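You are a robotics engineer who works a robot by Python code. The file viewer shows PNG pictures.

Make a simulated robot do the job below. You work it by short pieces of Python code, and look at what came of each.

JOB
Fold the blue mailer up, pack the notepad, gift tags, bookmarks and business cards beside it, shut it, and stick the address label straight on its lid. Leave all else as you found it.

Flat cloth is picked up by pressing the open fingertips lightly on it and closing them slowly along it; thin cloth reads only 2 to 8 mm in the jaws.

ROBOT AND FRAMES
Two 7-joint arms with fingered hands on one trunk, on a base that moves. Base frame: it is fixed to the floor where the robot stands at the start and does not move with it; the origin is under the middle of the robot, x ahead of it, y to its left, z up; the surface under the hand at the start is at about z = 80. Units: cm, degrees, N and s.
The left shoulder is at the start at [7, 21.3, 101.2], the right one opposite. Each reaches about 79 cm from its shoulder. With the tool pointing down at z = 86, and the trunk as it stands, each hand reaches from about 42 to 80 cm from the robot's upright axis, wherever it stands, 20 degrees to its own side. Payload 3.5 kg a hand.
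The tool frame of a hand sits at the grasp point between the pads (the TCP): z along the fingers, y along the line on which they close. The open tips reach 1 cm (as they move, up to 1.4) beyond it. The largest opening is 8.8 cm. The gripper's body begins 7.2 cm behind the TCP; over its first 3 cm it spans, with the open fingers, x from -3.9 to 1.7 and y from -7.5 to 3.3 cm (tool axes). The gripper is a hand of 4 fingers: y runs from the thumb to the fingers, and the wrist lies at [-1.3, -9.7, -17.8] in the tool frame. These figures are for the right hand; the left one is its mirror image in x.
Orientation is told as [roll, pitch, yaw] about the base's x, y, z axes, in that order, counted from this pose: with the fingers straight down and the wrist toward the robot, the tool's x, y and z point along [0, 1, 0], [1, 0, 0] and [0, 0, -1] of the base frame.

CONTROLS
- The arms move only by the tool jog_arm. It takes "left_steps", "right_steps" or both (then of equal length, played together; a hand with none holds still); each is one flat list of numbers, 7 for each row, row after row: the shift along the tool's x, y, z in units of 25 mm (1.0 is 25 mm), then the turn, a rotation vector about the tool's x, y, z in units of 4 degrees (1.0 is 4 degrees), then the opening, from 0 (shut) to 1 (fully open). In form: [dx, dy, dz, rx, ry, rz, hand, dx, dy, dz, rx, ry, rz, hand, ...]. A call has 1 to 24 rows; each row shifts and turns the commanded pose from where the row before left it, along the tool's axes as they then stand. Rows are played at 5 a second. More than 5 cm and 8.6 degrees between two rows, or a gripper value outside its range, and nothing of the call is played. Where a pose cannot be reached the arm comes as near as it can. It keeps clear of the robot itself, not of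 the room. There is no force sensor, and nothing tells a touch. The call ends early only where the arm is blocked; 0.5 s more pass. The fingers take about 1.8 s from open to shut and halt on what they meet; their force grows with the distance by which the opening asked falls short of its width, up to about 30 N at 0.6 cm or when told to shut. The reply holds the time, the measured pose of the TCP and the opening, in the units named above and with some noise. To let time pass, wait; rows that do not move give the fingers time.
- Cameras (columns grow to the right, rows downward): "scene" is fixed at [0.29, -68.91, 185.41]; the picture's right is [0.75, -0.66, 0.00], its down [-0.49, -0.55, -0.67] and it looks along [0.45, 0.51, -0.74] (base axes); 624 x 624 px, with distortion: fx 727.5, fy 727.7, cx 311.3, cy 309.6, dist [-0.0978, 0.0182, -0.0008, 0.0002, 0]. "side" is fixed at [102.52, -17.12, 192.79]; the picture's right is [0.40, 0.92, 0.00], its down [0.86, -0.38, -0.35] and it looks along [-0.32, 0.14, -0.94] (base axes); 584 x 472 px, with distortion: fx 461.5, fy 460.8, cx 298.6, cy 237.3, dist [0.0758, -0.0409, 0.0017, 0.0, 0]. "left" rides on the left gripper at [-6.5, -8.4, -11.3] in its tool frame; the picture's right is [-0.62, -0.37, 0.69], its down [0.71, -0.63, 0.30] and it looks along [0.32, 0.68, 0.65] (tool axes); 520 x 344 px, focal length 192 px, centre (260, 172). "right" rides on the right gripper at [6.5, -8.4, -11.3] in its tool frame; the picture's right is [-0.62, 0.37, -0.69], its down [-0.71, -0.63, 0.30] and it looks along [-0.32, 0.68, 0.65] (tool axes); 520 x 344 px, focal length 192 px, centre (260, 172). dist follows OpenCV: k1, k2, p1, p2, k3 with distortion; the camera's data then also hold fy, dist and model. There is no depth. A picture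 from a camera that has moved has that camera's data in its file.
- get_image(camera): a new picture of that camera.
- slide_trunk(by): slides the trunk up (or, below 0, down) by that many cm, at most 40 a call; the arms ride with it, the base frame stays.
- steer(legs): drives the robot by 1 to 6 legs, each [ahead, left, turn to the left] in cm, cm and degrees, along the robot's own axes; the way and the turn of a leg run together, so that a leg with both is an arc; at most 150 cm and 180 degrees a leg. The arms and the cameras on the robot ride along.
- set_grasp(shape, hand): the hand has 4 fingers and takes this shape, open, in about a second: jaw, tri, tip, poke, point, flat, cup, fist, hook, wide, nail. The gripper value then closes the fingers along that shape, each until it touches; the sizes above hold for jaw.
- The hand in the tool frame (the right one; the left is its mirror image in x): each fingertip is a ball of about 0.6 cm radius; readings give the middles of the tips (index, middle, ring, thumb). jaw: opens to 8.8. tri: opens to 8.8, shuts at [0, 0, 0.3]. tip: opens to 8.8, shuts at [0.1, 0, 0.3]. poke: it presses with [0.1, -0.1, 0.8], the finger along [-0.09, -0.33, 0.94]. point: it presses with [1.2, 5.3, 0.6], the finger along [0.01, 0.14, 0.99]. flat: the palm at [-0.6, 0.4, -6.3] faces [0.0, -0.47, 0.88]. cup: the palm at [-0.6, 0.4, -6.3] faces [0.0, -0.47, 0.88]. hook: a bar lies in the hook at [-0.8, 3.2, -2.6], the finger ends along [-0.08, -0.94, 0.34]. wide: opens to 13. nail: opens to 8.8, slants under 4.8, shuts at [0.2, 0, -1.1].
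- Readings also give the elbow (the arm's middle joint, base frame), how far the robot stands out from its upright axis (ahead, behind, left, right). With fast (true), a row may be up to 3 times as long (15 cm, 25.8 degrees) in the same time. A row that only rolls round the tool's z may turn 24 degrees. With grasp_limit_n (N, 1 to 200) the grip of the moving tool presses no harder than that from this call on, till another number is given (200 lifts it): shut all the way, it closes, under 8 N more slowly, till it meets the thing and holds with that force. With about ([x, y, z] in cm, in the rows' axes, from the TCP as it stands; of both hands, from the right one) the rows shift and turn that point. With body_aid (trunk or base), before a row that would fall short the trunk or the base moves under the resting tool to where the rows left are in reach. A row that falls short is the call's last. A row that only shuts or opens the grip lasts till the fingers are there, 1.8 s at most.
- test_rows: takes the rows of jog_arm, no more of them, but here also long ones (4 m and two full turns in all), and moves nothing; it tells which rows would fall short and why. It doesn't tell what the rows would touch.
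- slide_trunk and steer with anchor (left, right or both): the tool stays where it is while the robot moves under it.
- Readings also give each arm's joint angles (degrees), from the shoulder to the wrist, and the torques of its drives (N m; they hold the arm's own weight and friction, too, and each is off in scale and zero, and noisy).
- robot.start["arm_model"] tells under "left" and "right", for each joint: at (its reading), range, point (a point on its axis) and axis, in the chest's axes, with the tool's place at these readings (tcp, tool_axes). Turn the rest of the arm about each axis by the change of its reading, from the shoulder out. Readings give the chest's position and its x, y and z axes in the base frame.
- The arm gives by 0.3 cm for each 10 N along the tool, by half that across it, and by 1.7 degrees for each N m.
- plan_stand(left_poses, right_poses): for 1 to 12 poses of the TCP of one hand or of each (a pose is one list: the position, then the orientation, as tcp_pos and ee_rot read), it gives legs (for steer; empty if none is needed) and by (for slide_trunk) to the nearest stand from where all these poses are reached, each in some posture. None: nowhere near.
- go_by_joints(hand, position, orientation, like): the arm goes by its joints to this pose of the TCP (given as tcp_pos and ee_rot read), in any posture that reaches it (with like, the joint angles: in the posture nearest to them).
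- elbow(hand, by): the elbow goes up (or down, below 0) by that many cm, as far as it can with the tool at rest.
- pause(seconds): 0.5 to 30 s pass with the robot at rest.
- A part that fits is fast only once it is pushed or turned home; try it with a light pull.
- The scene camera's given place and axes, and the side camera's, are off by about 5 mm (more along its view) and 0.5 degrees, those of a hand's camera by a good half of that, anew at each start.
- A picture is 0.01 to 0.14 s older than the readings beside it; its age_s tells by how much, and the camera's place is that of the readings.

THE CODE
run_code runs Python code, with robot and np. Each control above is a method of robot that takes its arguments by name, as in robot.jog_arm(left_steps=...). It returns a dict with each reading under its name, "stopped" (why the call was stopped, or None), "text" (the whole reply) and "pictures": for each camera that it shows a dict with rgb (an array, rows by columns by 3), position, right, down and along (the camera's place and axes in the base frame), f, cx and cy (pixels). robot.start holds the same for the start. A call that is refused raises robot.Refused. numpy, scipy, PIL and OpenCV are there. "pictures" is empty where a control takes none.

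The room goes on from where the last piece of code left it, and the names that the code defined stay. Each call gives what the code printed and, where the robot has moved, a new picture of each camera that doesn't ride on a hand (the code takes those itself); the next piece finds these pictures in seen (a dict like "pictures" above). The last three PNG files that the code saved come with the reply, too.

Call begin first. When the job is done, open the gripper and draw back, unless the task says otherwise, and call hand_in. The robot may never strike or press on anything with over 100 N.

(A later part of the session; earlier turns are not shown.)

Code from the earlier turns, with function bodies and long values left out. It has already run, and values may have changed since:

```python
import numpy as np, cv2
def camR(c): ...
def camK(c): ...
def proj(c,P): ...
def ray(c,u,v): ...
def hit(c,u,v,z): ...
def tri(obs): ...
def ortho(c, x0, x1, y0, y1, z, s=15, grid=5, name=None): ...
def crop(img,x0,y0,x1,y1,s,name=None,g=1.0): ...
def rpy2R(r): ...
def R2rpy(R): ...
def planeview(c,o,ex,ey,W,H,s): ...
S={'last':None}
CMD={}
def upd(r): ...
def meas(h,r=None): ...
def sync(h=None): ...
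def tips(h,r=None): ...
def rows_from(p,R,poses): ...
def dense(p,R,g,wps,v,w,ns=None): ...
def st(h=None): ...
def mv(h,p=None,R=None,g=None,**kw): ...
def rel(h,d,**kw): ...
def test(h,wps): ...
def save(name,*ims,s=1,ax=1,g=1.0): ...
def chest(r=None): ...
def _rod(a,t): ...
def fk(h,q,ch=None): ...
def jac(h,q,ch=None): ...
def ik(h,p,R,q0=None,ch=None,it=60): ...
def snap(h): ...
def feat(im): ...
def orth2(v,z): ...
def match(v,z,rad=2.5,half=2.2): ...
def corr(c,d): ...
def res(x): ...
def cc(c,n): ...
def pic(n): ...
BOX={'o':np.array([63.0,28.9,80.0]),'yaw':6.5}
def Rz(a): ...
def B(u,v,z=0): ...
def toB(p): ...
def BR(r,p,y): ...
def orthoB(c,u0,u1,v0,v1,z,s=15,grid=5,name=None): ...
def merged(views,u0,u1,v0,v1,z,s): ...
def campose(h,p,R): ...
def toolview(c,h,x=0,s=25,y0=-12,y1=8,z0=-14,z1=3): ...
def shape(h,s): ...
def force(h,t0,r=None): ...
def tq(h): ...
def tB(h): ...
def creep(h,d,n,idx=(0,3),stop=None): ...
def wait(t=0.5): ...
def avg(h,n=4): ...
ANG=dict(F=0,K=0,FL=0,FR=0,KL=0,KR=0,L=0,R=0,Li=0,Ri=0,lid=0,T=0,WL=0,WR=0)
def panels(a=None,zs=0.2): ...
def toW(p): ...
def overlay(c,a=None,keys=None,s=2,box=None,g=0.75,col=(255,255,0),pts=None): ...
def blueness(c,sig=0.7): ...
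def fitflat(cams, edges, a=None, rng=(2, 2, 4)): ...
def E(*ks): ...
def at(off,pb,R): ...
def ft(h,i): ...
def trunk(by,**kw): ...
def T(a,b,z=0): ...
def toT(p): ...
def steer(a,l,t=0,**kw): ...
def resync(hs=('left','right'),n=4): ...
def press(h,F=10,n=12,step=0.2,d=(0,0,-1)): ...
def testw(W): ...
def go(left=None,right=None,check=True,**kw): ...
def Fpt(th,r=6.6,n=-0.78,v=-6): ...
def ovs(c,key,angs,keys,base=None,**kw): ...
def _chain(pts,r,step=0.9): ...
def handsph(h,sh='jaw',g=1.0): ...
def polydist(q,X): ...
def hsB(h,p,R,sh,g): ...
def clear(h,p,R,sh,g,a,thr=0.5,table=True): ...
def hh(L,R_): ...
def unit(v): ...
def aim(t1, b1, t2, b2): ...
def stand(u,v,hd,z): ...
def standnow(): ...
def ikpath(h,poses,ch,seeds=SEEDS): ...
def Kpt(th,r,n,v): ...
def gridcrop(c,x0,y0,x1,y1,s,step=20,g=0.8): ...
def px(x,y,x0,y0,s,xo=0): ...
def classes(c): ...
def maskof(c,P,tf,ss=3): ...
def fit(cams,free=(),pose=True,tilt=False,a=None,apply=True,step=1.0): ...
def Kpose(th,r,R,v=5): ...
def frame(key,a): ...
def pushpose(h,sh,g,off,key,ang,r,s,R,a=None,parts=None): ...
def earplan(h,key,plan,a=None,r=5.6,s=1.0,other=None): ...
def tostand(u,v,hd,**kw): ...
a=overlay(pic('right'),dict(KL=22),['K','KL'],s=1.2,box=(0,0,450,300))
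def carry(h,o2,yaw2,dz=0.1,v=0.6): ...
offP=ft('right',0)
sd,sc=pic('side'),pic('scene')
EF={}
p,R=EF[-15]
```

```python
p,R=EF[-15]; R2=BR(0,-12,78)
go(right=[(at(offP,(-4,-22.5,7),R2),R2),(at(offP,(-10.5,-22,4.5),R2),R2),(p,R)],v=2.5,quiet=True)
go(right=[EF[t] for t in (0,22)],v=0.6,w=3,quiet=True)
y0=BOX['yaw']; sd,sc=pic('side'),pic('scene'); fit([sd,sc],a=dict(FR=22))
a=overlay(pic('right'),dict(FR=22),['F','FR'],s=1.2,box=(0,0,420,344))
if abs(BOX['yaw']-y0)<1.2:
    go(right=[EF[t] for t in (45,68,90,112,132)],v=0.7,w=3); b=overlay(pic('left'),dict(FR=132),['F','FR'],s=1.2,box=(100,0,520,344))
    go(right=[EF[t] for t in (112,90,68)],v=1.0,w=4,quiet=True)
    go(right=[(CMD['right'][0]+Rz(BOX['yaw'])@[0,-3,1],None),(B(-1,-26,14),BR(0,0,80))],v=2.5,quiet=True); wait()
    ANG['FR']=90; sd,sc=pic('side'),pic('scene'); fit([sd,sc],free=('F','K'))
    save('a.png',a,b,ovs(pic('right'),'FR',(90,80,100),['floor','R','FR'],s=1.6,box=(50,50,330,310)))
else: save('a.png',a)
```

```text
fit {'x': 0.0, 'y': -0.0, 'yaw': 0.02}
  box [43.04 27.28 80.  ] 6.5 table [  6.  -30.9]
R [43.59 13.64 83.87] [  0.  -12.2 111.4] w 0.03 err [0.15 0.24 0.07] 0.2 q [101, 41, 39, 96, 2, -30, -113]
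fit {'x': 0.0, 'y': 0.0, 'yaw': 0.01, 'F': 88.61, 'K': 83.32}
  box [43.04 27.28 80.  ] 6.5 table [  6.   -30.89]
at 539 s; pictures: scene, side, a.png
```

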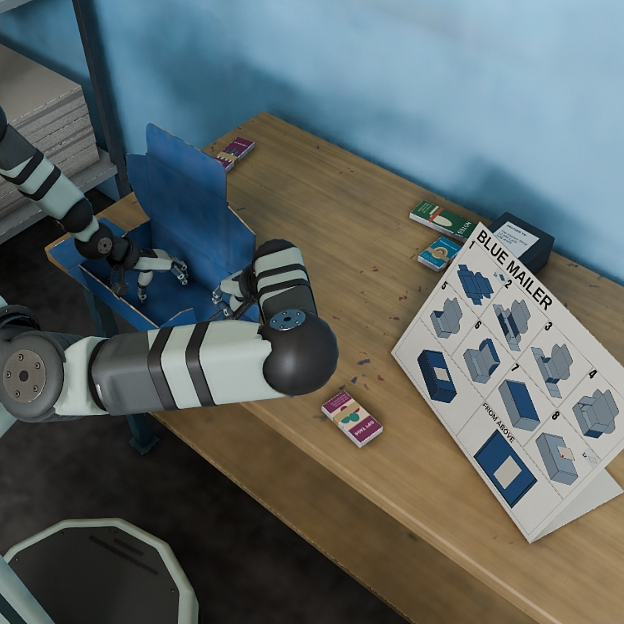

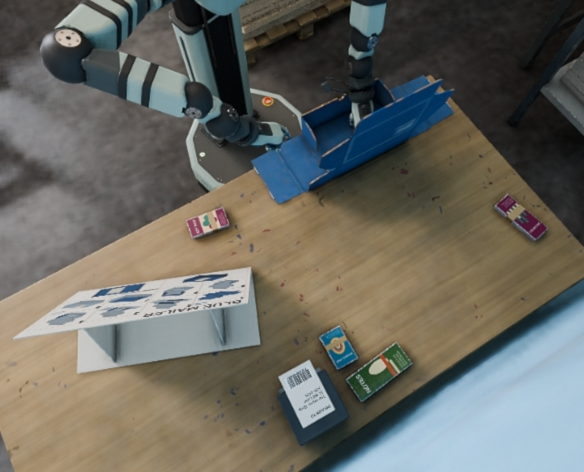

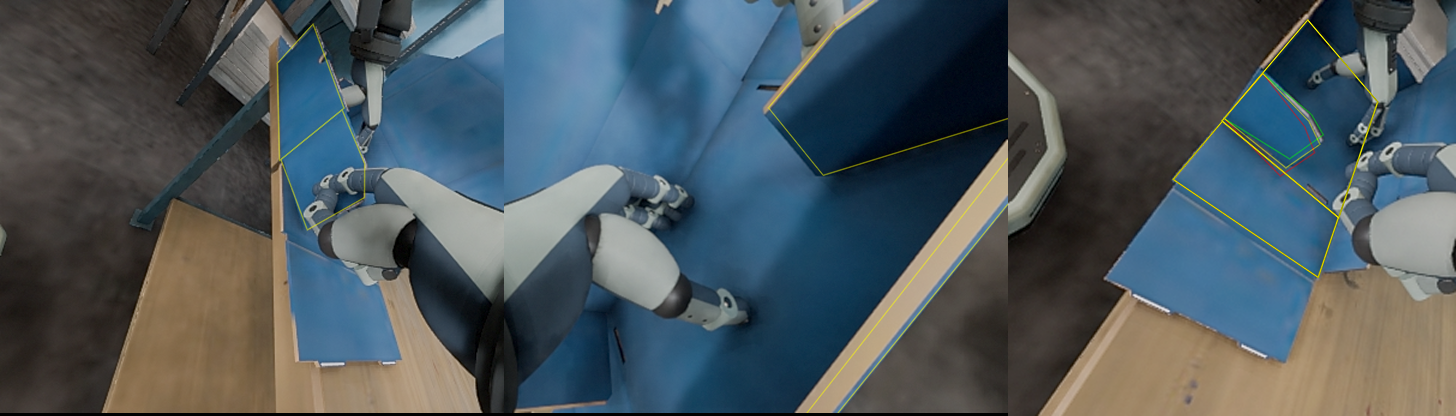

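```python
ANG['FR']=92; EK={}
for K_,s_,pl in ((83.5,-0.8,[(-18,(0,-18,92)),(0,(0,-18,97))]),(86,-0.8,[(22,(0,-18,96))]),(87,-0.4,[(45,(0,-18,92))]),(87,0.3,[(68,(0,-15,82))]),(87,0.8,[(90,(0,-12,70)),(112,(0,-8,58)),(131,(0,-5,50))])):
    EK.update(earplan('right','KR',pl,a=dict(K=K_),s=s_,r=5.9))
p,R=EK[-18]; ent=[(at(offP,(5,-23,8),R),R),(at(offP,(11,-22,4),R),R),(p,R)]
print(testw({'right':ent+list(EK.values())})); e,m,Q=ikpath('right',ent+list(EK.values()),chest(),[S['last']['right_joint angles']]); print(e,[fk('right',q)[2][[3,5]].round().tolist() for q in Q[:4]])
```

```text
-18 [ 11.12 -17.73   2.99] KR:idx-0.7,idxtip-0.2 | hh 15.2
0 [  9.35 -18.25   3.2 ] KR:idx-0.2,idxtip-0.2 | hh 15.3
22 [  6.96 -18.1    3.4 ] KR:idxtip-0.2,idx-0.0 | hh 14.9
45 [  4.8  -17.05   3.89] KR:idxtip-0.2,idx0.1 | hh 13.8
68 [  3.29 -15.26   4.67] KR:idxtip-0.2,idx0.2 | hh 12.2
90 [  2.6 -13.1   5.2] KR:idxtip-0.2,idx0.2 | hh 10.2
112 [  2.75 -10.84   5.19] KR:idxtip-0.1,idx0.2 | hh 8.0
131 [ 3.56 -9.05  5.15] KR:idxtip-0.1,idx0.2 | hh 6.0
every row is in reach
0.0003485068718202029 [[[36.0, -26.0, 119.0], [56.0, -14.0, 100.0]], [[39.0, -20.0, 113.0], [62.0, -13.0, 96.0]], [[39.0, -17.0, 112.0], [61.0, -8.0, 95.0]], [[39.0, -17.0, 112.0], [61.0, -8.0, 95.0]]]
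at 539 s; pictures: scene, side
```

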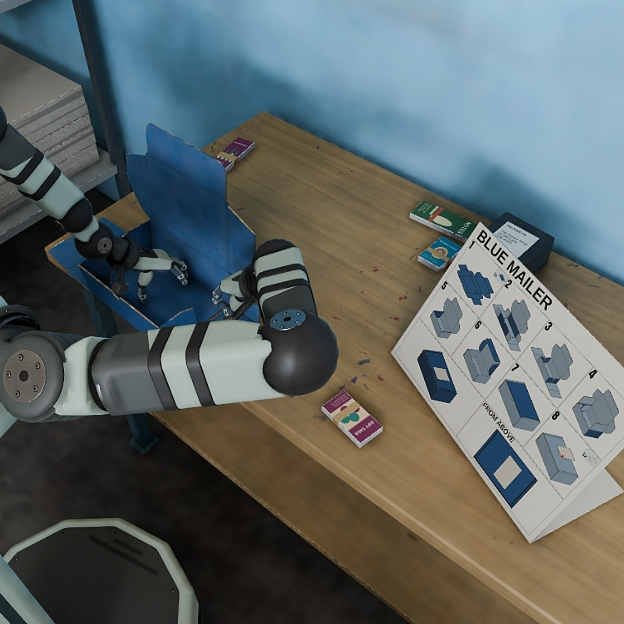

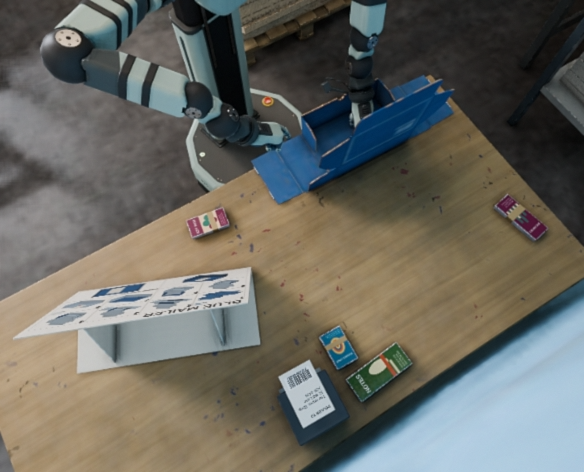

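```python
go(right=ent,v=2.0,quiet=True)
go(right=[EK[t] for t in (0,22)],v=0.6,w=3,quiet=True)
y0=BOX['yaw']; sd,sc=pic('side'),pic('scene'); fit([sd,sc],free=('K',),a=dict(KR=22))
a=overlay(pic('right'),dict(KR=22),['K','KR'],s=1.2,box=(0,0,420,344))
if abs(BOX['yaw']-y0)<1.2:
    go(right=[EK[t] for t in (45,68,90,112,131)],v=0.7,w=3); b=overlay(pic('left'),dict(KR=131),['K','KR'],s=1.2,box=(100,0,520,344))
    go(right=[EK[t] for t in (112,90,68)],v=1.0,w=4,quiet=True)
    go(right=[(CMD['right'][0]+Rz(BOX['yaw'])@[0,-3,1],None),(B(0,-27,14),BR(0,0,80))],v=2.5,quiet=True); wait()
    ANG['KR']=90; sd,sc=pic('side'),pic('scene'); fit([sd,sc],free=('F','K'))
    save('a.png',a,b,ovs(pic('right'),'KR',(90,80,100),['floor','R','FR','KR'],s=1.6,box=(50,50,330,310)))
else: save('a.png',a)
```

```text
fit {'x': 0.04, 'y': -0.04, 'yaw': 0.25, 'K': 90.33}
  box [43.08 27.24 80.  ] 6.8 table [  6.03 -30.94]
R [45.57 13.95 84.47] [-0.1 -5.4 56.5] w 0.0 err [ 0.06  0.28 -0.15] 0.4 q [95, 47, 54, 116, 18, 28, -74]
fit {'x': -0.06, 'y': 0.02, 'yaw': -0.23, 'F': 89.27, 'K': 85.26}
  box [43.02 27.26 80.  ] 6.6 table [  5.97 -30.91]
at 562 s; pictures: scene, side, a.png
```

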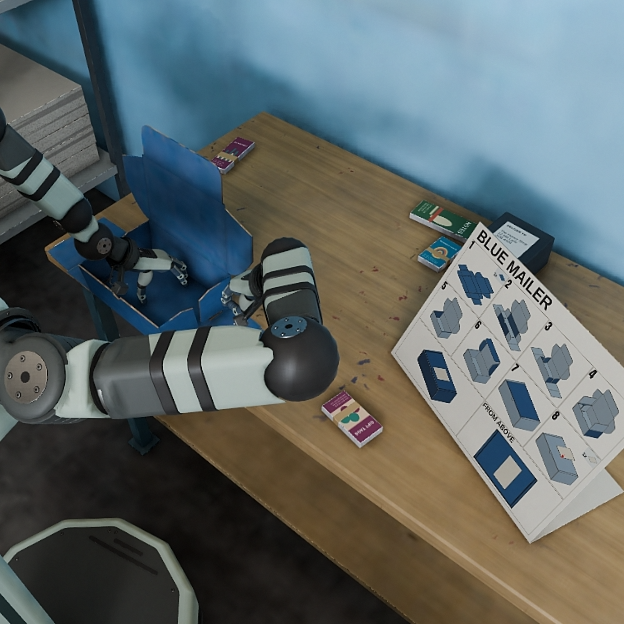

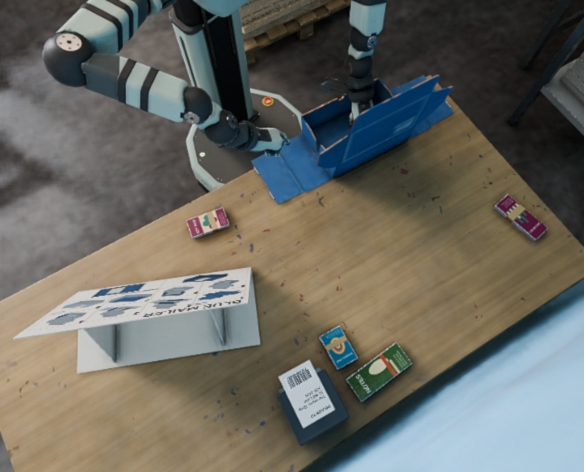

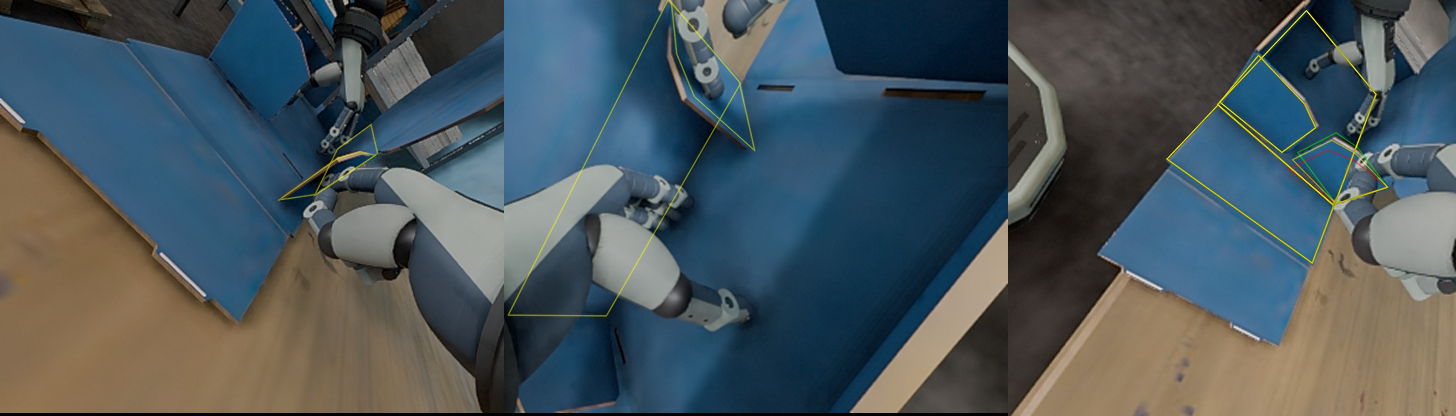

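```python
src=open('lib9.py').read().replace("if table: D['tab']=X[:,2]-r","if table:\n        Tt=toT(toW(X)); D['tab']=np.where((Tt[:,0]>0)&(Tt[:,1]<0),Tt[:,2],np.linalg.norm(np.maximum(np.c_[-Tt[:,0],Tt[:,1],Tt[:,2]],0),axis=1))-r")
open('lib9.py','w').write(src); exec(src); ANG['KR']=94
go(left=[(CMD['left'][0]+[0,0,2],None),(B(1,4.5,2.2),BR(0,0,-28),0.85)],v=1.5,quiet=True); press('left',16)
print(clear('left',*meas('left'),'jaw',.85,dict(R=90,Ri=70),1.5,False))
print(frame('R',dict(R=30)))
SP={}
for th,s_,rp in [(-8,-9.8,(0,-62,40)),(-7,-7.3,(0,-62,40)),(0,-7.3,(0,-62,40)),(15,-7.2,(0,-56,44)),(30,-7,(0,-48,50)),(45,-6.7,(0,-42,56)),(60,-6.3,(0,-36,62)),(75,-6,(0,-30,68)),(89,-5.6,(0,-26,72))]:
    R=BR(*rp); a=dict(R=th); o,e,d,n=frame('R',a); p=at(offP,o+e*s_+d*6.6-n*0.8,R); SP[th]=(p,R)
    print(th,toB(p+R@offP),clear('right',p,R,'point',1,dict(R=max(th,0)),0.5),hh((*meas('left'),'jaw',.85),(p,R,'point',1))[0])
p,R=SP[-8]; ent=[(at(offP,(-9,-24,8),BR(0,-35,60)),BR(0,-35,60)),(p+[-0.5,0,4],R)]
print(testw({'right':ent+list(SP.values())})); print(ikpath('right',ent+list(SP.values()),chest(),[S['last']['right_joint angles']]))
```

```text
press left steps 10 F 18.4 give 1.03 tips z [0.94 1.02 1.36 1.01]
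K:ring1.0,ringtip1.5
(array([  0. , -12.6,   0.2]), array([1., 0., 0.]), array([ 0.  , -0.87,  0.5 ]), array([-0.  ,  0.5 ,  0.87]))
-8 [ -9.8  -19.02  -1.51]  23.3
-7 [ -7.3  -19.05  -1.4 ] R:idx0.3 23.0
0 [ -7.3 -19.2  -0.6] R:idx-0.4,idxtip-0.1 Ri:idx0.4 23.0
15 [ -7.2  -19.18   1.14] R:idx-0.4,idxtip-0.1 Ri:idx0.2 22.3
30 [ -7.   -18.72   2.81] R:idx-0.3,idxtip-0.1 Ri:idx-0.1 21.1
45 [ -6.7  -17.83   4.3 ] R:idxtip-0.1,idx-0.1 Ri:idx0.1 19.8
60 [ -6.3  -16.59   5.52] R:idxtip-0.1,idx0.1 Ri:idx0.4 18.3
75 [ -6.   -15.08   6.37] R:idxtip-0.1,idx0.2 16.6
89 [ -5.6  -13.52   6.79] FR:idxtip0.4 R:idxtip-0.1,idx0.4 15.2
every row is in reach
(np.float64(3.071295871911951), np.float64(0.0), array([[ 118.75,  110.72,   13.12,  126.2 ,   -1.88,  -15.5 , -136.49],
       [ 156.19,  137.1 ,  -47.35,  100.25,  -44.22,  -33.75, -149.03],
       [ 160.76,  142.43,  -49.81,   87.55,  -46.57,  -38.87, -144.14],
       [ 162.36,  143.08,  -45.98,   86.62,  -41.68,  -38.39, -144.26],
       [ 161.3 ,  141.94,  -45.04,   89.19,  -40.89,  -37.38, -145.06],
       [ 156.4 ,  134.85,  -38.16,  100.97,  -29.68,  -29.14, -148.86],
       [ 153.11,  127.07,  -30.23,  111.3 ,  -17.66,  -18.99, -148.39],
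       [ 152.29,  123.41,  -21.12,  117.09,   -4.18,  -12.28, -145.88],
       [ 154.99,  124.89,  -10.7 ,  120.33,   14.84,   -6.19, -142.95],
       [ 163.69,  130.94,   -3.23,  120.95,   37.79,   -0.22, -140.1 ],
       [ 170.  ,  137.76,   -0.39,  119.77,   54.38,    4.86, -138.5 ]]))
at 571 s; pictures: scene, side
```

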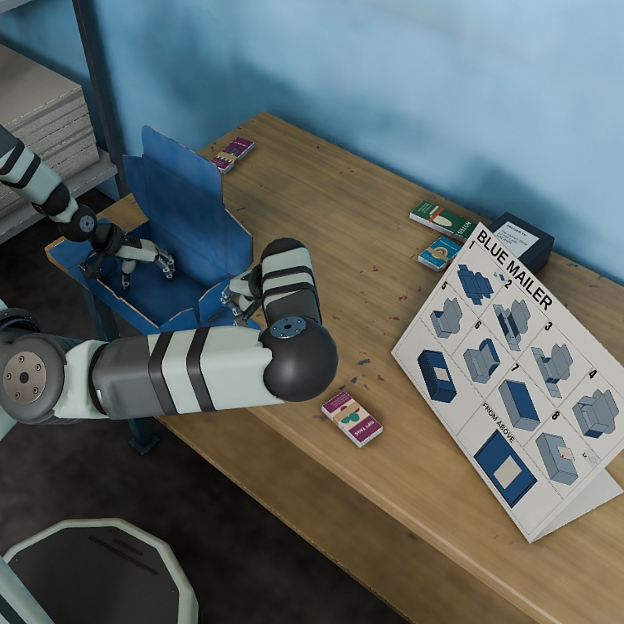

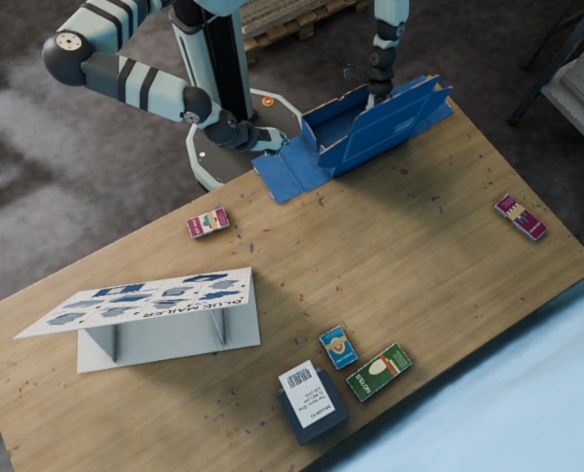

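```python
go(right=ent+[SP[-8]],v=2.5); print(S['last']['right_elbow'],tB('right')[0],toT(tips('right')[0]))
go(right=[SP[-7]],v=0.7); print(tB('right')[0],toT(tips('right')[0]))
save('a.png',overlay(pic('right'),None,['R','Ri','F'],s=1.3,box=(0,0,520,344)))
```

```text
R [34.47  4.88 73.72] [ -0.2 -62.2  46.7] w 0.0 err [-0.03  0.14  0.01] 0.2 q [155, 147, -36, 89, -32, -43, -152]
[8.14, -26.27, 93.28] [ -9.92 -18.7   -1.59] [ -4.48 -49.31  -1.59]
R [37.13  5.11 73.82] [ -0.2 -62.2  46.7] w 0.0 err [ 0.14  0.11 -0.  ] 0.2 q [159, 146, -38, 88, -33, -40, -149]
[ -7.26 -18.77  -1.49] [ -1.82 -49.47  -1.49]
at 576 s; pictures: scene, side, a.png
```

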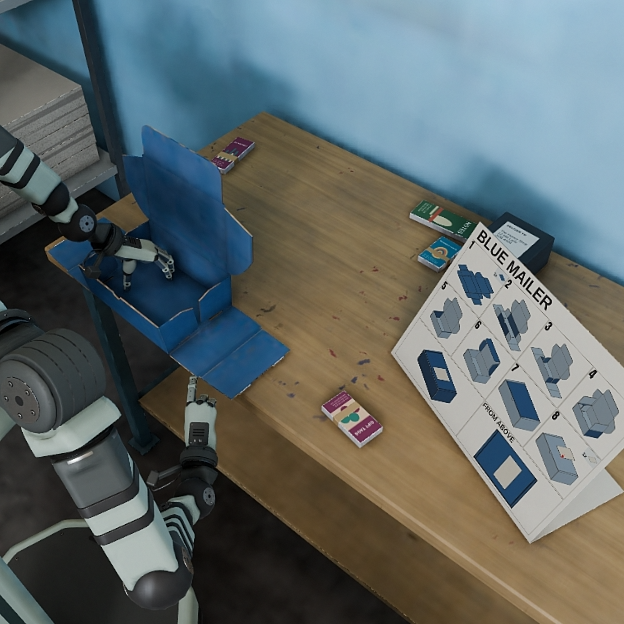

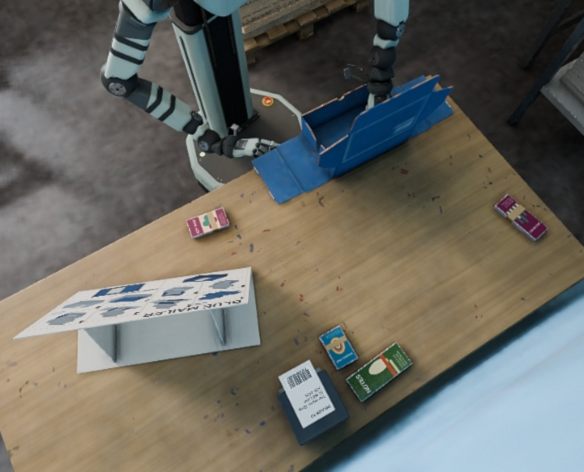

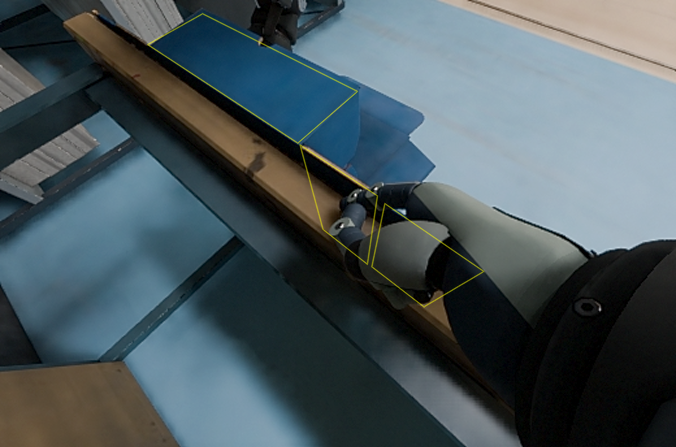

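```python
du=Rz(BOX['yaw'])@[0.5,0,0]
go(right=[(SP[t][0]+du,SP[t][1]) for t in (-7,0,15,30,45)],v=0.6,w=2.5); 
sd,sc=pic('side'),pic('scene'); fit([sd,sc],free=('R','Ri'),a=dict(R=45)); print(S['last']['right_elbow'])
save('a.png',overlay(sc,None,['R','Ri','FR','KR'],s=4),overlay(pic('left'),None,['R','FR','KR'],s=1.3,box=(100,0,520,344)))
```

```text
R [37.91  5.05 80.56] [ -0.3 -42.1  62.9] w 8.07 err [-0.07  0.2  -0.1 ] 0.3 q [159, 118, -32, 116, -12, -12, -143]
fit {'x': 0.1, 'y': -0.03, 'yaw': 0.46, 'R': 45.15, 'Ri': 3.75}
  box [43.12 27.23 80.  ] 7.0 table [  6.07 -30.95]
[17.36, -34.07, 102.28]
at 580 s; pictures: scene, side, a.png
```

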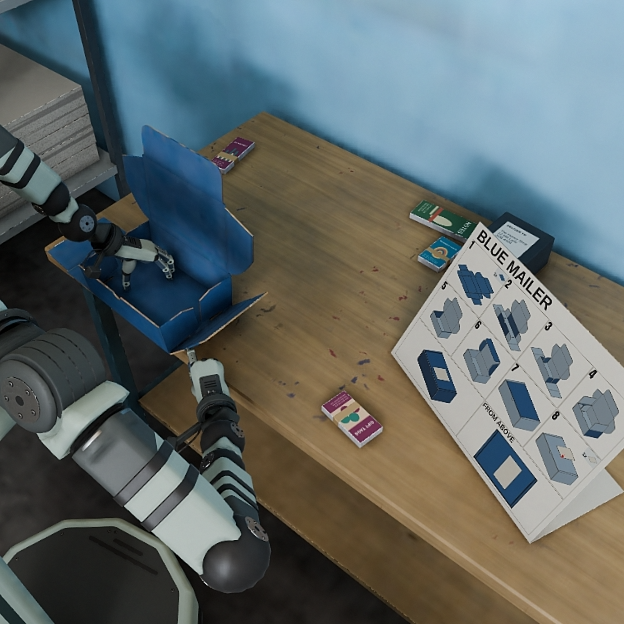

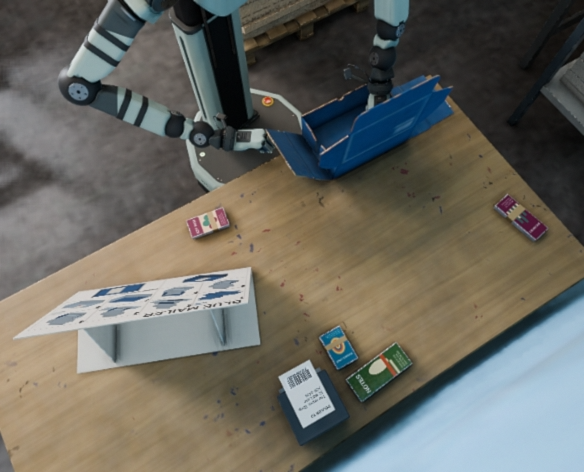

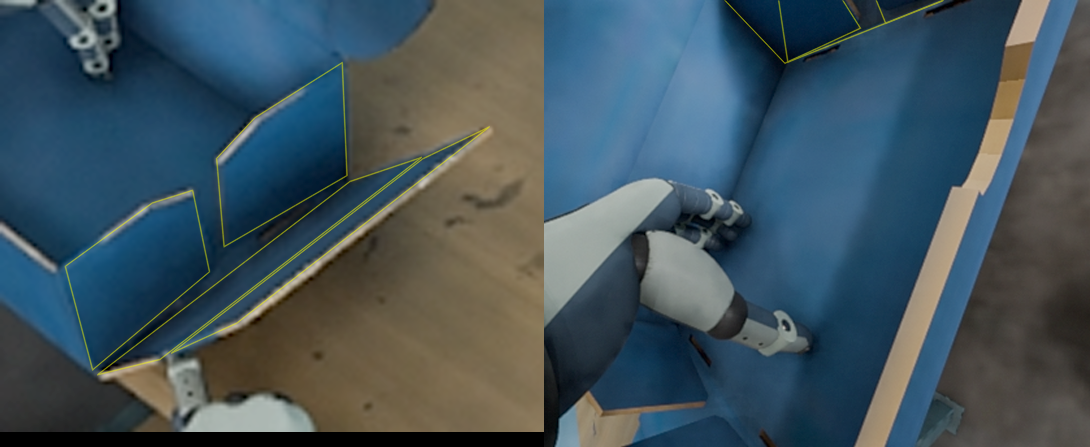

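```python
go(right=[(SP[t][0]+du,SP[t][1]) for t in (60,75,89)],v=0.6,w=2.5); wait()
sd,sc=pic('side'),pic('scene'); fit([sd,sc],free=('R','Ri'),a=dict(R=88)); a=overlay(sc,None,['R','Ri','FR','KR'],s=4)
go(right=[(SP[t][0]+du,SP[t][1]) for t in (75,60,45)],v=1,w=3,quiet=True)
R=BR(0,-35,62); go(right=[(at(offP,(-9.5,-21,4),R),R)],v=1.5); wait()
sd,sc=pic('side'),pic('scene'); fit([sd,sc],free=('R','Ri','K'),a=dict(R=55)); save('a.png',a,overlay(sc,None,['R','Ri','FR','KR'],s=4))
```

```text
Traceback (most recent call last):
  File "code84", line 2, in <module>
    go(right=[(SP[t][0]+du,SP[t][1]) for t in (60,75,89)],v=0.6,w=2.5); wait()
    ~~^^^^^^^^^^^^^^^^^^^^^^^^^^^^^^^^^^^^^^^^^^^^^^^^^^^^^^^^^^^^^^^^
RuntimeError: not played: right hand would fall short: row 3 (row 3: joint 1 at its end (1 is at the shoulder); short by 0.9 cm and 3.0 degrees; another posture of the arm reaches the last pose; with body_aid the robot looks for a place from which the rows are in reach)
at 580 s; pictures: scene, side
```

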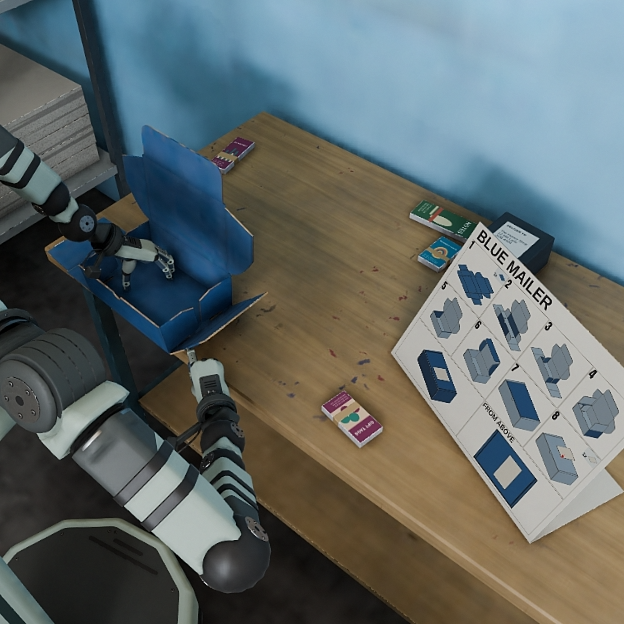

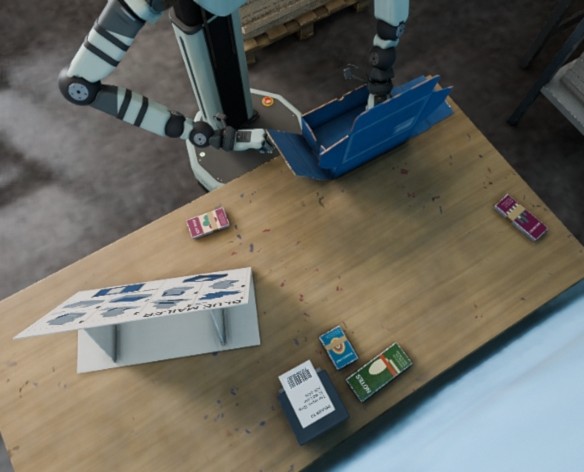

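```python
r=upd(robot.elbow(hand='right',by=14)); print(r['stopped'],r['right_elbow']); st('right')
go(right=[(SP[t][0]+du,SP[t][1]) for t in (60,75,89)],v=0.6,w=2.5); wait()
sd,sc=pic('side'),pic('scene'); fit([sd,sc],free=('R','Ri'),a=dict(R=88)); a=overlay(sc,None,['R','Ri','FR','KR'],s=4)
go(right=[(SP[t][0]+du,SP[t][1]) for t in (75,60,45)],v=1,w=3,quiet=True); wait()
sd,sc=pic('side'),pic('scene'); fit([sd,sc],free=('R','Ri','K'),a=dict(R=55)); save('a.png',a,overlay(sc,None,['R','Ri','FR','KR'],s=4))
```

```text
None [20.07, -34.18, 103.75]
R [37.96  5.11 80.8 ] [ -0.3 -42.1  62.9] w 0.01 err [-0.02  0.26  0.14] 0.3 q [168, 113, -46, 116, -21, -11, -140]
Traceback (most recent call last):
  File "code85", line 3, in <module>
    go(right=[(SP[t][0]+du,SP[t][1]) for t in (60,75,89)],v=0.6,w=2.5); wait()
    ~~^^^^^^^^^^^^^^^^^^^^^^^^^^^^^^^^^^^^^^^^^^^^^^^^^^^^^^^^^^^^^^^^
RuntimeError: not played: right hand would fall short: row 3 (row 3: joint 1 at its end (1 is at the shoulder); short by 0.9 cm and 3.0 degrees; another posture of the arm reaches the last pose; with body_aid the robot looks for a place from which the rows are in reach)
at 581 s; pictures: scene, side
```

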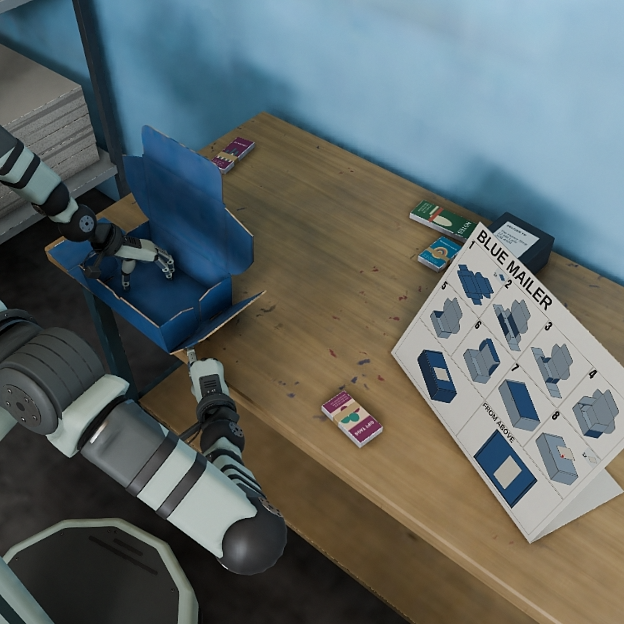

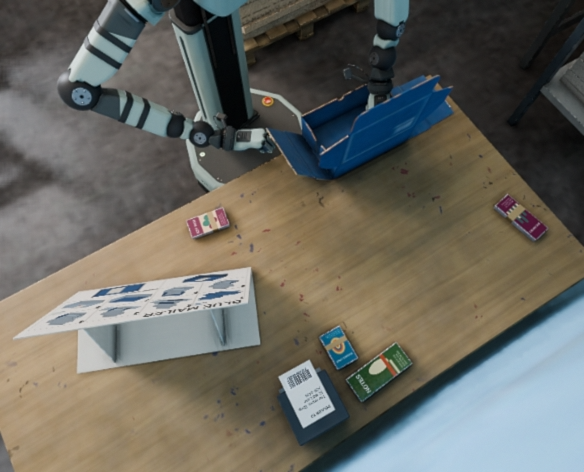

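```python
for th,s_,rp in [(60,-5.8,(0,-42,60)),(75,-5.5,(0,-42,63)),(89,-5.1,(0,-42,66))]:
    R=BR(*rp); a=dict(R=th,Ri=0); o,e,d,n=frame('R',a); p=at(offP,o+e*s_+d*6.6-n*0.8,R); SP[th]=(p,R); print(th,clear('right',p,R,'point',1,a,0.5))
go(right=[SP[t] for t in (60,75,89)],v=0.6,w=2.5); wait()
sd,sc=pic('side'),pic('scene'); fit([sd,sc],free=('R','Ri'),a=dict(R=88)); a=overlay(sc,None,['R','Ri','FR','KR'],s=4)
go(right=[SP[t] for t in (75,60,45)],v=1,w=3,quiet=True); wait()
sd,sc=pic('side'),pic('scene'); fit([sd,sc],free=('R','Ri','K'),a=dict(R=55)); save('a.png',a,overlay(sc,None,['R','Ri','FR','KR'],s=4))
```

```text
60 R:idxtip-0.1,idx0.1
75 R:idxtip-0.1,idx0.4
89 FR:idxtip0.4 R:idxtip-0.1
R [39.66  9.1  83.23] [  0.  -42.4  73.2] w 0.01 err [ 0.13 -0.01  0.09] 0.4 q [170, 124, -26, 114, 10, -13, -142]
fit {'x': 0.01, 'y': -0.1, 'yaw': -0.13, 'R': 83.73, 'Ri': 14.18}
  box [43.13 27.13 80.  ] 6.9 table [  6.07 -31.05]
fit {'x': -0.04, 'y': 0.15, 'yaw': -0.1, 'R': 52.86, 'Ri': 6.69, 'K': 85.02}
  box [43.09 27.28 80.  ] 6.8 table [  6.05 -30.9 ]
at 586 s; pictures: scene, side, a.png
```

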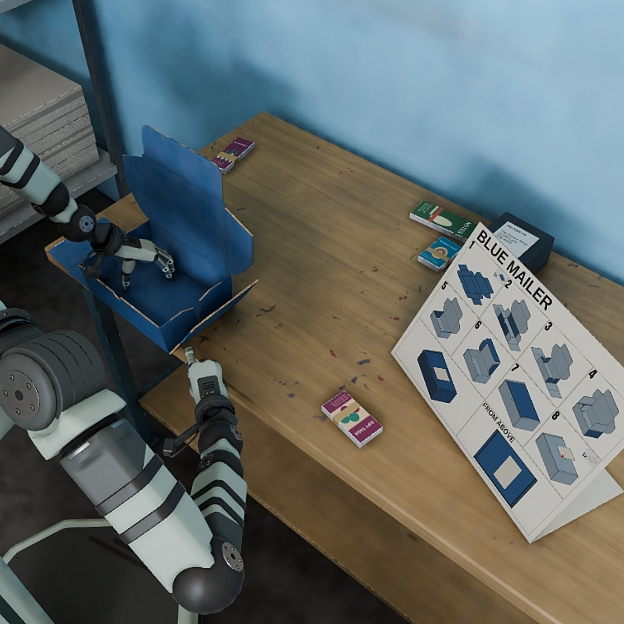

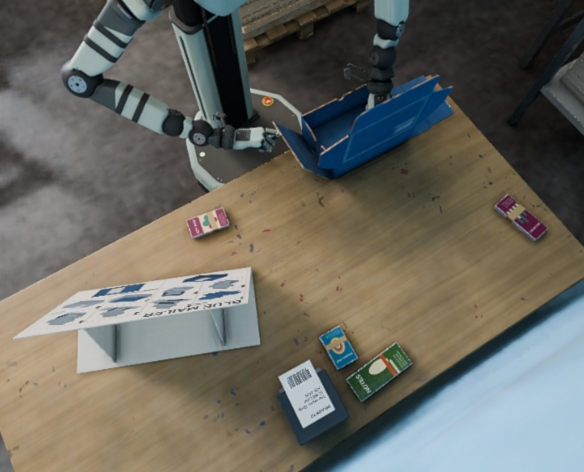

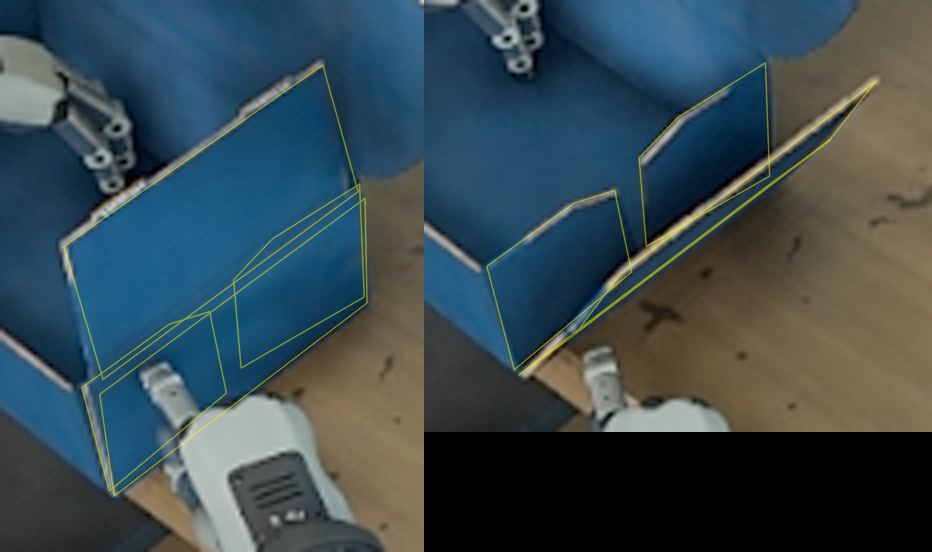

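```python
st('right'); R=SP[45][1]
for wp in ([(at(offP,(-13,-25,3),R),R),(B(-12,-32,14),BR(0,-10,70))],[(at(offP,(-13,-25,3),R),R),(B(-12,-36,10),BR(0,-30,70)),(B(-4,-40,20),BR(0,0,60))]):
    print(testw({'right':wp}))
for P_,r_ in (((-10,-36,18),(0,-25,60)),((-6,-38,22),(0,-30,50)),((-6,-38,16),(0,-35,60))):
    print(P_,ik('right',B(*P_),BR(*r_))[0].round(),ik('right',B(*P_),BR(*r_),[110,70,30,110,0,0,-90])[0].round())
```

```text
R [37.62  5.16 80.62] [ -0.4 -42.2  63. ] w 8.05 err [ 0.14  0.36 -0.04] 0.4 q [151, 126, -18, 117, 0, -12, -148]
every row is in reach
every row is in reach
(-10, -36, 18) [ 107.  124.   73.  135.   41.  -24. -114.] [ 128.  129.   67.  135.   58.  -22. -116.]
(-6, -38, 22) [ 111.  125.   77.  133.   38.  -20. -106.] [ 131.  128.   71.  133.   55.  -19. -108.]
(-6, -38, 16) [ 110.  121.   60.  121.   28.  -33. -123.] [ 124.  125.   56.  121.   42.  -31. -126.]
at 586 s; pictures: scene, side
```

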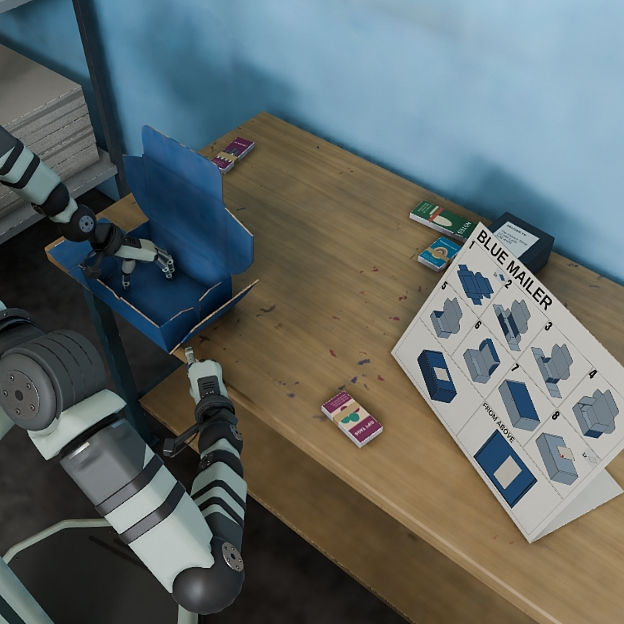

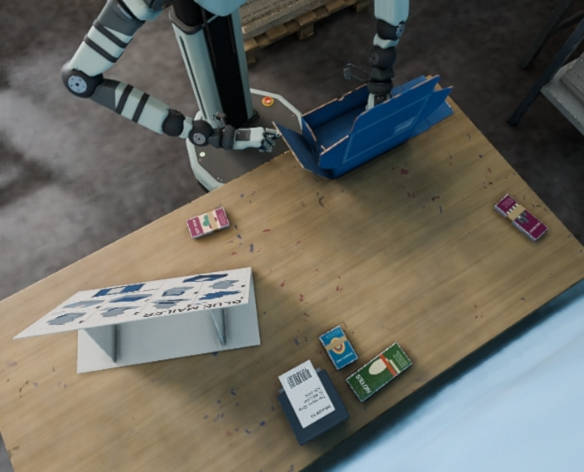

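```python
go(right=[(at(offP,(-13,-25,3),R),R),(B(-12,-32,14),BR(0,-10,65)),(B(-6,-22,20),BR(0,-5,45))],left=[(CMD['left'][0]+[0,0,2],None),(B(-1,4.5,14),None),(B(-4,20,16),BR(0,0,-50))],v=2.5)
tostand(-53,10,-10,anchor='both'); st()
shape('right','jaw'); shape('left','point'); resync(); offP=ft('left',0)
go(right=[(B(-1,-5,18),BR(0,0,28),0.85),(B(1,-4.5,5),None),(B(1,-4.5,2),None)]); press('right',16)
sd,sc=pic('side'),pic('scene'); fit([sd,sc],free=('R','K'))
```

```text
Traceback (most recent call last):
  File "code88", line 2, in <module>
    go(right=[(at(offP,(-13,-25,3),R),R),(B(-12,-32,14),BR(0,-10,65)),(B(-6,-22,20),BR(0,-5,45))],left=[(CMD['left'][0]+[0,0,2],None),(B(-1,4.5,14),None),(B(-4,20,16),BR(0,0,-50))],v=2.5)
    ~~^^^^^^^^^^^^^^^^^^^^^^^^^^^^^^^^^^^^^^^^^^^^^^^^^^^^^^^^^^^^^^^^^^^^^^^^^^^^^^^^^^^^^^^^^^^^^^^^^^^^^^^^^^^^^^^^^^^^^^^^^^^^^^^^^^^^^^^^^^^^^^^^^^^^^^^^^^^^^^^^^^^^^^^^^^^^^^^^^^^^^
RuntimeError: not played: right hand would fall short: row 3 (row 3: joint 4 at its end (1 is at the shoulder); short by 12.0 cm and 18.0 degrees; the last pose is in reach with the trunk moved by -5.0 cm; with body_aid the robot looks for a place from which the rows are in reach)
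at 586 s; pictures: scene, side
```

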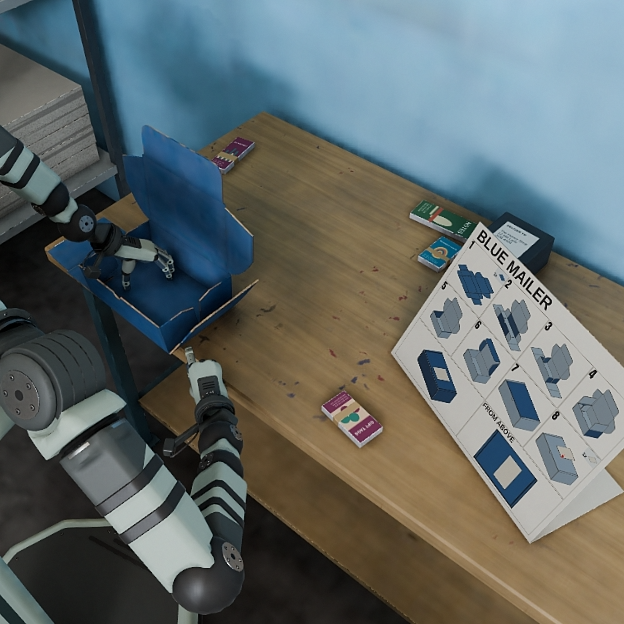

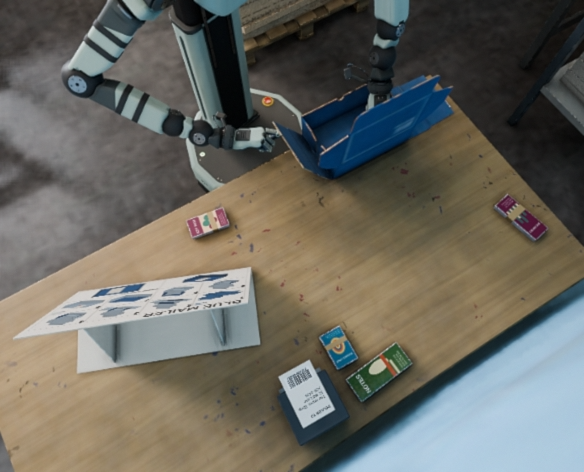

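```python
go(right=[(at(offP,(-13,-25,3),R),R),(B(-13,-31,7),BR(0,-25,62)),(B(-12,-32,14),BR(0,-10,65))],left=[(CMD['left'][0]+[0,0,2],None),(B(-1,4.5,14),None),(B(-4,20,16),BR(0,0,-50))],v=2.5)
tostand(-53,8,-8,anchor='both'); st()
```

```text
L [36.66 46.62 95.97] [  0.1   0.1 -43.1] w 7.56 err [-0.09 -0.05 -0.03] 0.2 q [135, 21, -6, 99, -30, -26, -69]
R [34.95 -5.72 93.98] [ -0.2 -10.2  71.9] w 8.05 err [-0.01  0.19 -0.02] 0.3 q [94, 111, 80, 144, 42, -8, -107]
leg [-3.53 22.17] -22.705586679140897 ends at table a,b [-46.74 -21.6 ]
steer None [-10.33, 29.02, -1.3]
[-52.8   8.2  -8.1 117.4]
L [36.88 46.61 96.09] [ -0.1  -0.1 -43.2] w 7.56 err [ 0.13 -0.06  0.09] 0.1 q [145, 16, -5, 121, -20, 0, -54]
R [34.84 -5.48 94.1 ] [ -0.3 -10.   71.5] w 8.05 err [-0.12  0.43  0.1 ] 0.5 q [97, 74, 78, 88, 55, -41, -138]
at 596 s; pictures: scene, side
```

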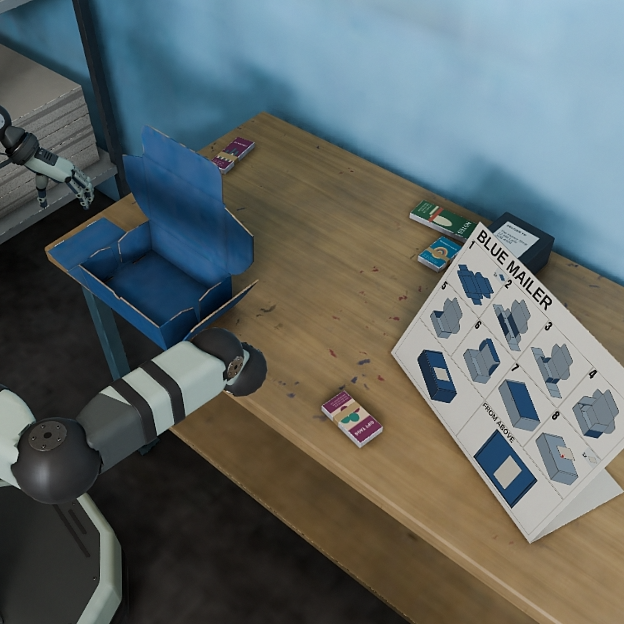

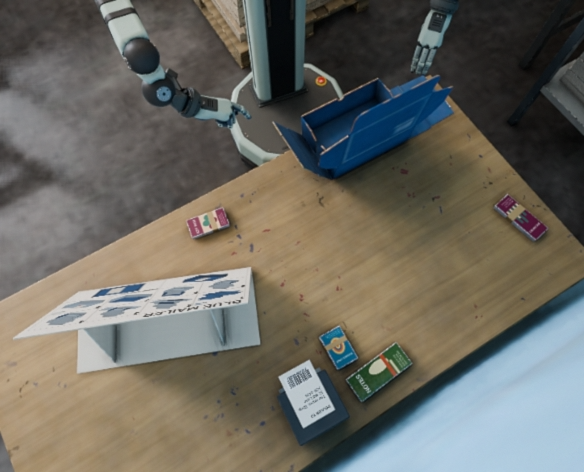

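```python
shape('right','jaw'); shape('left','point'); resync(); offP=ft('left',0)
go(right=[(B(-12,-28,19),BR(0,-5,50),0.85),(B(-2,-6,18),BR(0,0,28)),(B(1,-4.5,5),None),(B(1,-4.5,2),None)]); press('right',16)
sd,sc=pic('side'),pic('scene'); fit([sd,sc],free=('R','K'))
SP={}
for th,s_,rp in [(-8,-9.8,(0,-62,-35)),(-7,-7.3,(0,-62,-35)),(0,-7.3,(0,-62,-35)),(12,-7.1,(0,-57,-38)),(30,-6.5,(0,-48,-46)),(45,-6.2,(0,-42,-52)),(60,-5.8,(0,-38,-58)),(75,-5.5,(0,-34,-62)),(89,-5.1,(0,-32,-66))]:
    R=BR(*rp); a=dict(L=th,Li=0); o,e,d,n=frame('L',a); p=at(offP,o+e*s_+d*6.6-n*0.8,R); SP[th]=(p,R)
    print(th,toB(p+R@offP),toT(p+R@offP)[0].round(2),clear('left',p,R,'point',1,dict(L=max(th,0)),0.5),hh((p,R,'point',1),(*meas('right'),'jaw',.85))[0])
p,R=SP[-8]; ent=[(at(offP,(-8,22,9),BR(0,-30,-45)),BR(0,-30,-45)),(p+[-0.5,0,4],R)]
print(testw({'left':ent+list(SP.values())})); print(ikpath('left',ent+list(SP.values()),chest(),[S['last']['left_joint angles']])[2].round())
```

```text
R [44.7  22.79 82.13] [-0.2  0.  35. ] w 7.5 err [ 0.08 -0.14  0.13] 0.3 q [83, 28, 76, 88, 36, 19, -74]
press right steps 9 F 16.8 give 0.85 tips z [0.94 0.92 1.22 0.9 ]
fit {'x': 0.01, 'y': -0.02, 'yaw': -0.04, 'R': 53.02, 'K': 85.08}
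  box [43.1  27.26 80.  ] 6.8 table [  6.05 -30.92]
-8 [-9.8  19.02 -1.51] -3.26  23.5
-7 [-7.3  19.05 -1.4 ] -0.77 L:idx0.2 tab:idxtip0.1 23.2
0 [-7.3 19.2 -0.6] -0.76 L:idx-0.5,idxtip-0.2 Li:idx0.3 tab:idxtip0.1 23.2
12 [-7.1  19.22  0.79] -0.56 L:idx-0.5,idxtip-0.1 Li:idx-0.0 tab:idxtip0.5 22.7
30 [-6.5  18.72  2.81] 0.03 L:idx-0.3,idxtip-0.1 Li:idx-0.4 21.4
45 [-6.2  17.83  4.3 ] 0.3 L:idxtip-0.1,idx-0.1 Li:idx0.0 20.0
60 [-5.8  16.59  5.52] 0.67 L:idxtip-0.1,idx0.1 Li:idx0.4 18.5
75 [-5.5  15.08  6.37] 0.93 L:idxtip-0.1,idx0.3 16.9
89 [-5.1  13.52  6.79] 1.29 FL:idxtip0.3 L:idxtip-0.1 15.4
every row is in reach
[[ 115.   62.   -8.  125.  -53.    6. -112.]
 [   8.   51.   95.   90.  -69.  -21. -128.]
 [   4.   43.  103.   76.  -66.  -28. -124.]
 [   7.   42.  104.   74.  -64.  -28. -122.]
 [   7.   44.  103.   77.  -64.  -27. -123.]
 [  12.   52.   97.   87.  -59.  -20. -125.]
 [  24.   64.   91.   99.  -44.  -16. -125.]
 [  34.   70.   88.  105.  -31.  -14. -124.]
 [  43.   72.   87.  107.  -19.  -15. -122.]
 [  50.   71.   87.  108.   -9.  -14. -121.]
 [  55.   69.   86.  107.   -3.  -15. -120.]]
at 609 s; pictures: scene, side
```

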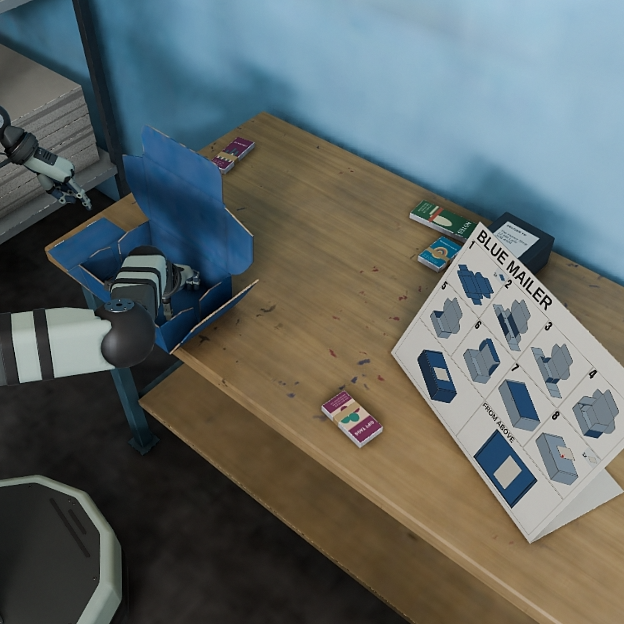

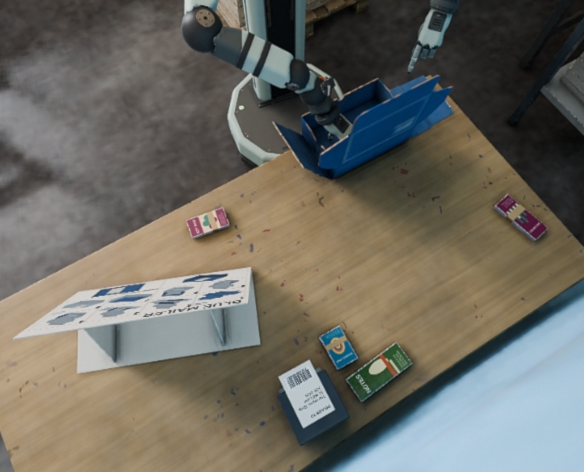

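```python
go(left=ent+[SP[-8]],v=2.5); print(S['last']['left_elbow'],tB('left')[0],toT(tips('left')[0]))
du=Rz(BOX['yaw'])@[-0.15,0,0]
go(left=[(SP[-7][0]+du,SP[-7][1])],v=0.6); print(tB('left')[0],toT(tips('left')[0]))
go(left=[(SP[0][0]+du,SP[0][1])]+[SP[t] for t in (12,30,45)],v=0.6,w=2.5); 
sd,sc=pic('side'),pic('scene'); fit([sd,sc],free=('L',),a=dict(L=45))
save('a.png',overlay(sc,None,['L','Li','FL','KL'],s=4),overlay(pic('left'),None,['L','Li','FL','KL'],s=1.3,box=(0,0,520,344)))
```

```text
L [29.55 47.18 73.84] [ -0.2 -61.9 -28.1] w 0.0 err [-0.03 -0.11  0.04] 0.1 q [14, 42, 82, 71, -80, -18, -116]
[2.76, 67.53, 94.1] [-9.83 18.92 -1.47] [ -3.3  -11.75  -1.47]
L [31.92 47.38 73.74] [ -0.3 -61.9 -28.1] w 0.0 err [ 0.01 -0.21 -0.17] 0.2 q [12, 42, 92, 71, -73, -22, -117]
[-7.46 18.84 -1.57] [ -0.93 -11.89  -1.57]
L [33.02 47.96 80.48] [  0.  -41.9 -45.2] w 8.05 err [ 0.02  0.04 -0.25] 0.1 q [39, 69, 81, 105, -34, -13, -123]
fit {'x': -0.0, 'y': 0.0, 'yaw': 0.0, 'L': 45.8}
  box [43.1  27.26 80.  ] 6.8 table [  6.05 -30.92]
at 618 s; pictures: scene, side, a.png
```

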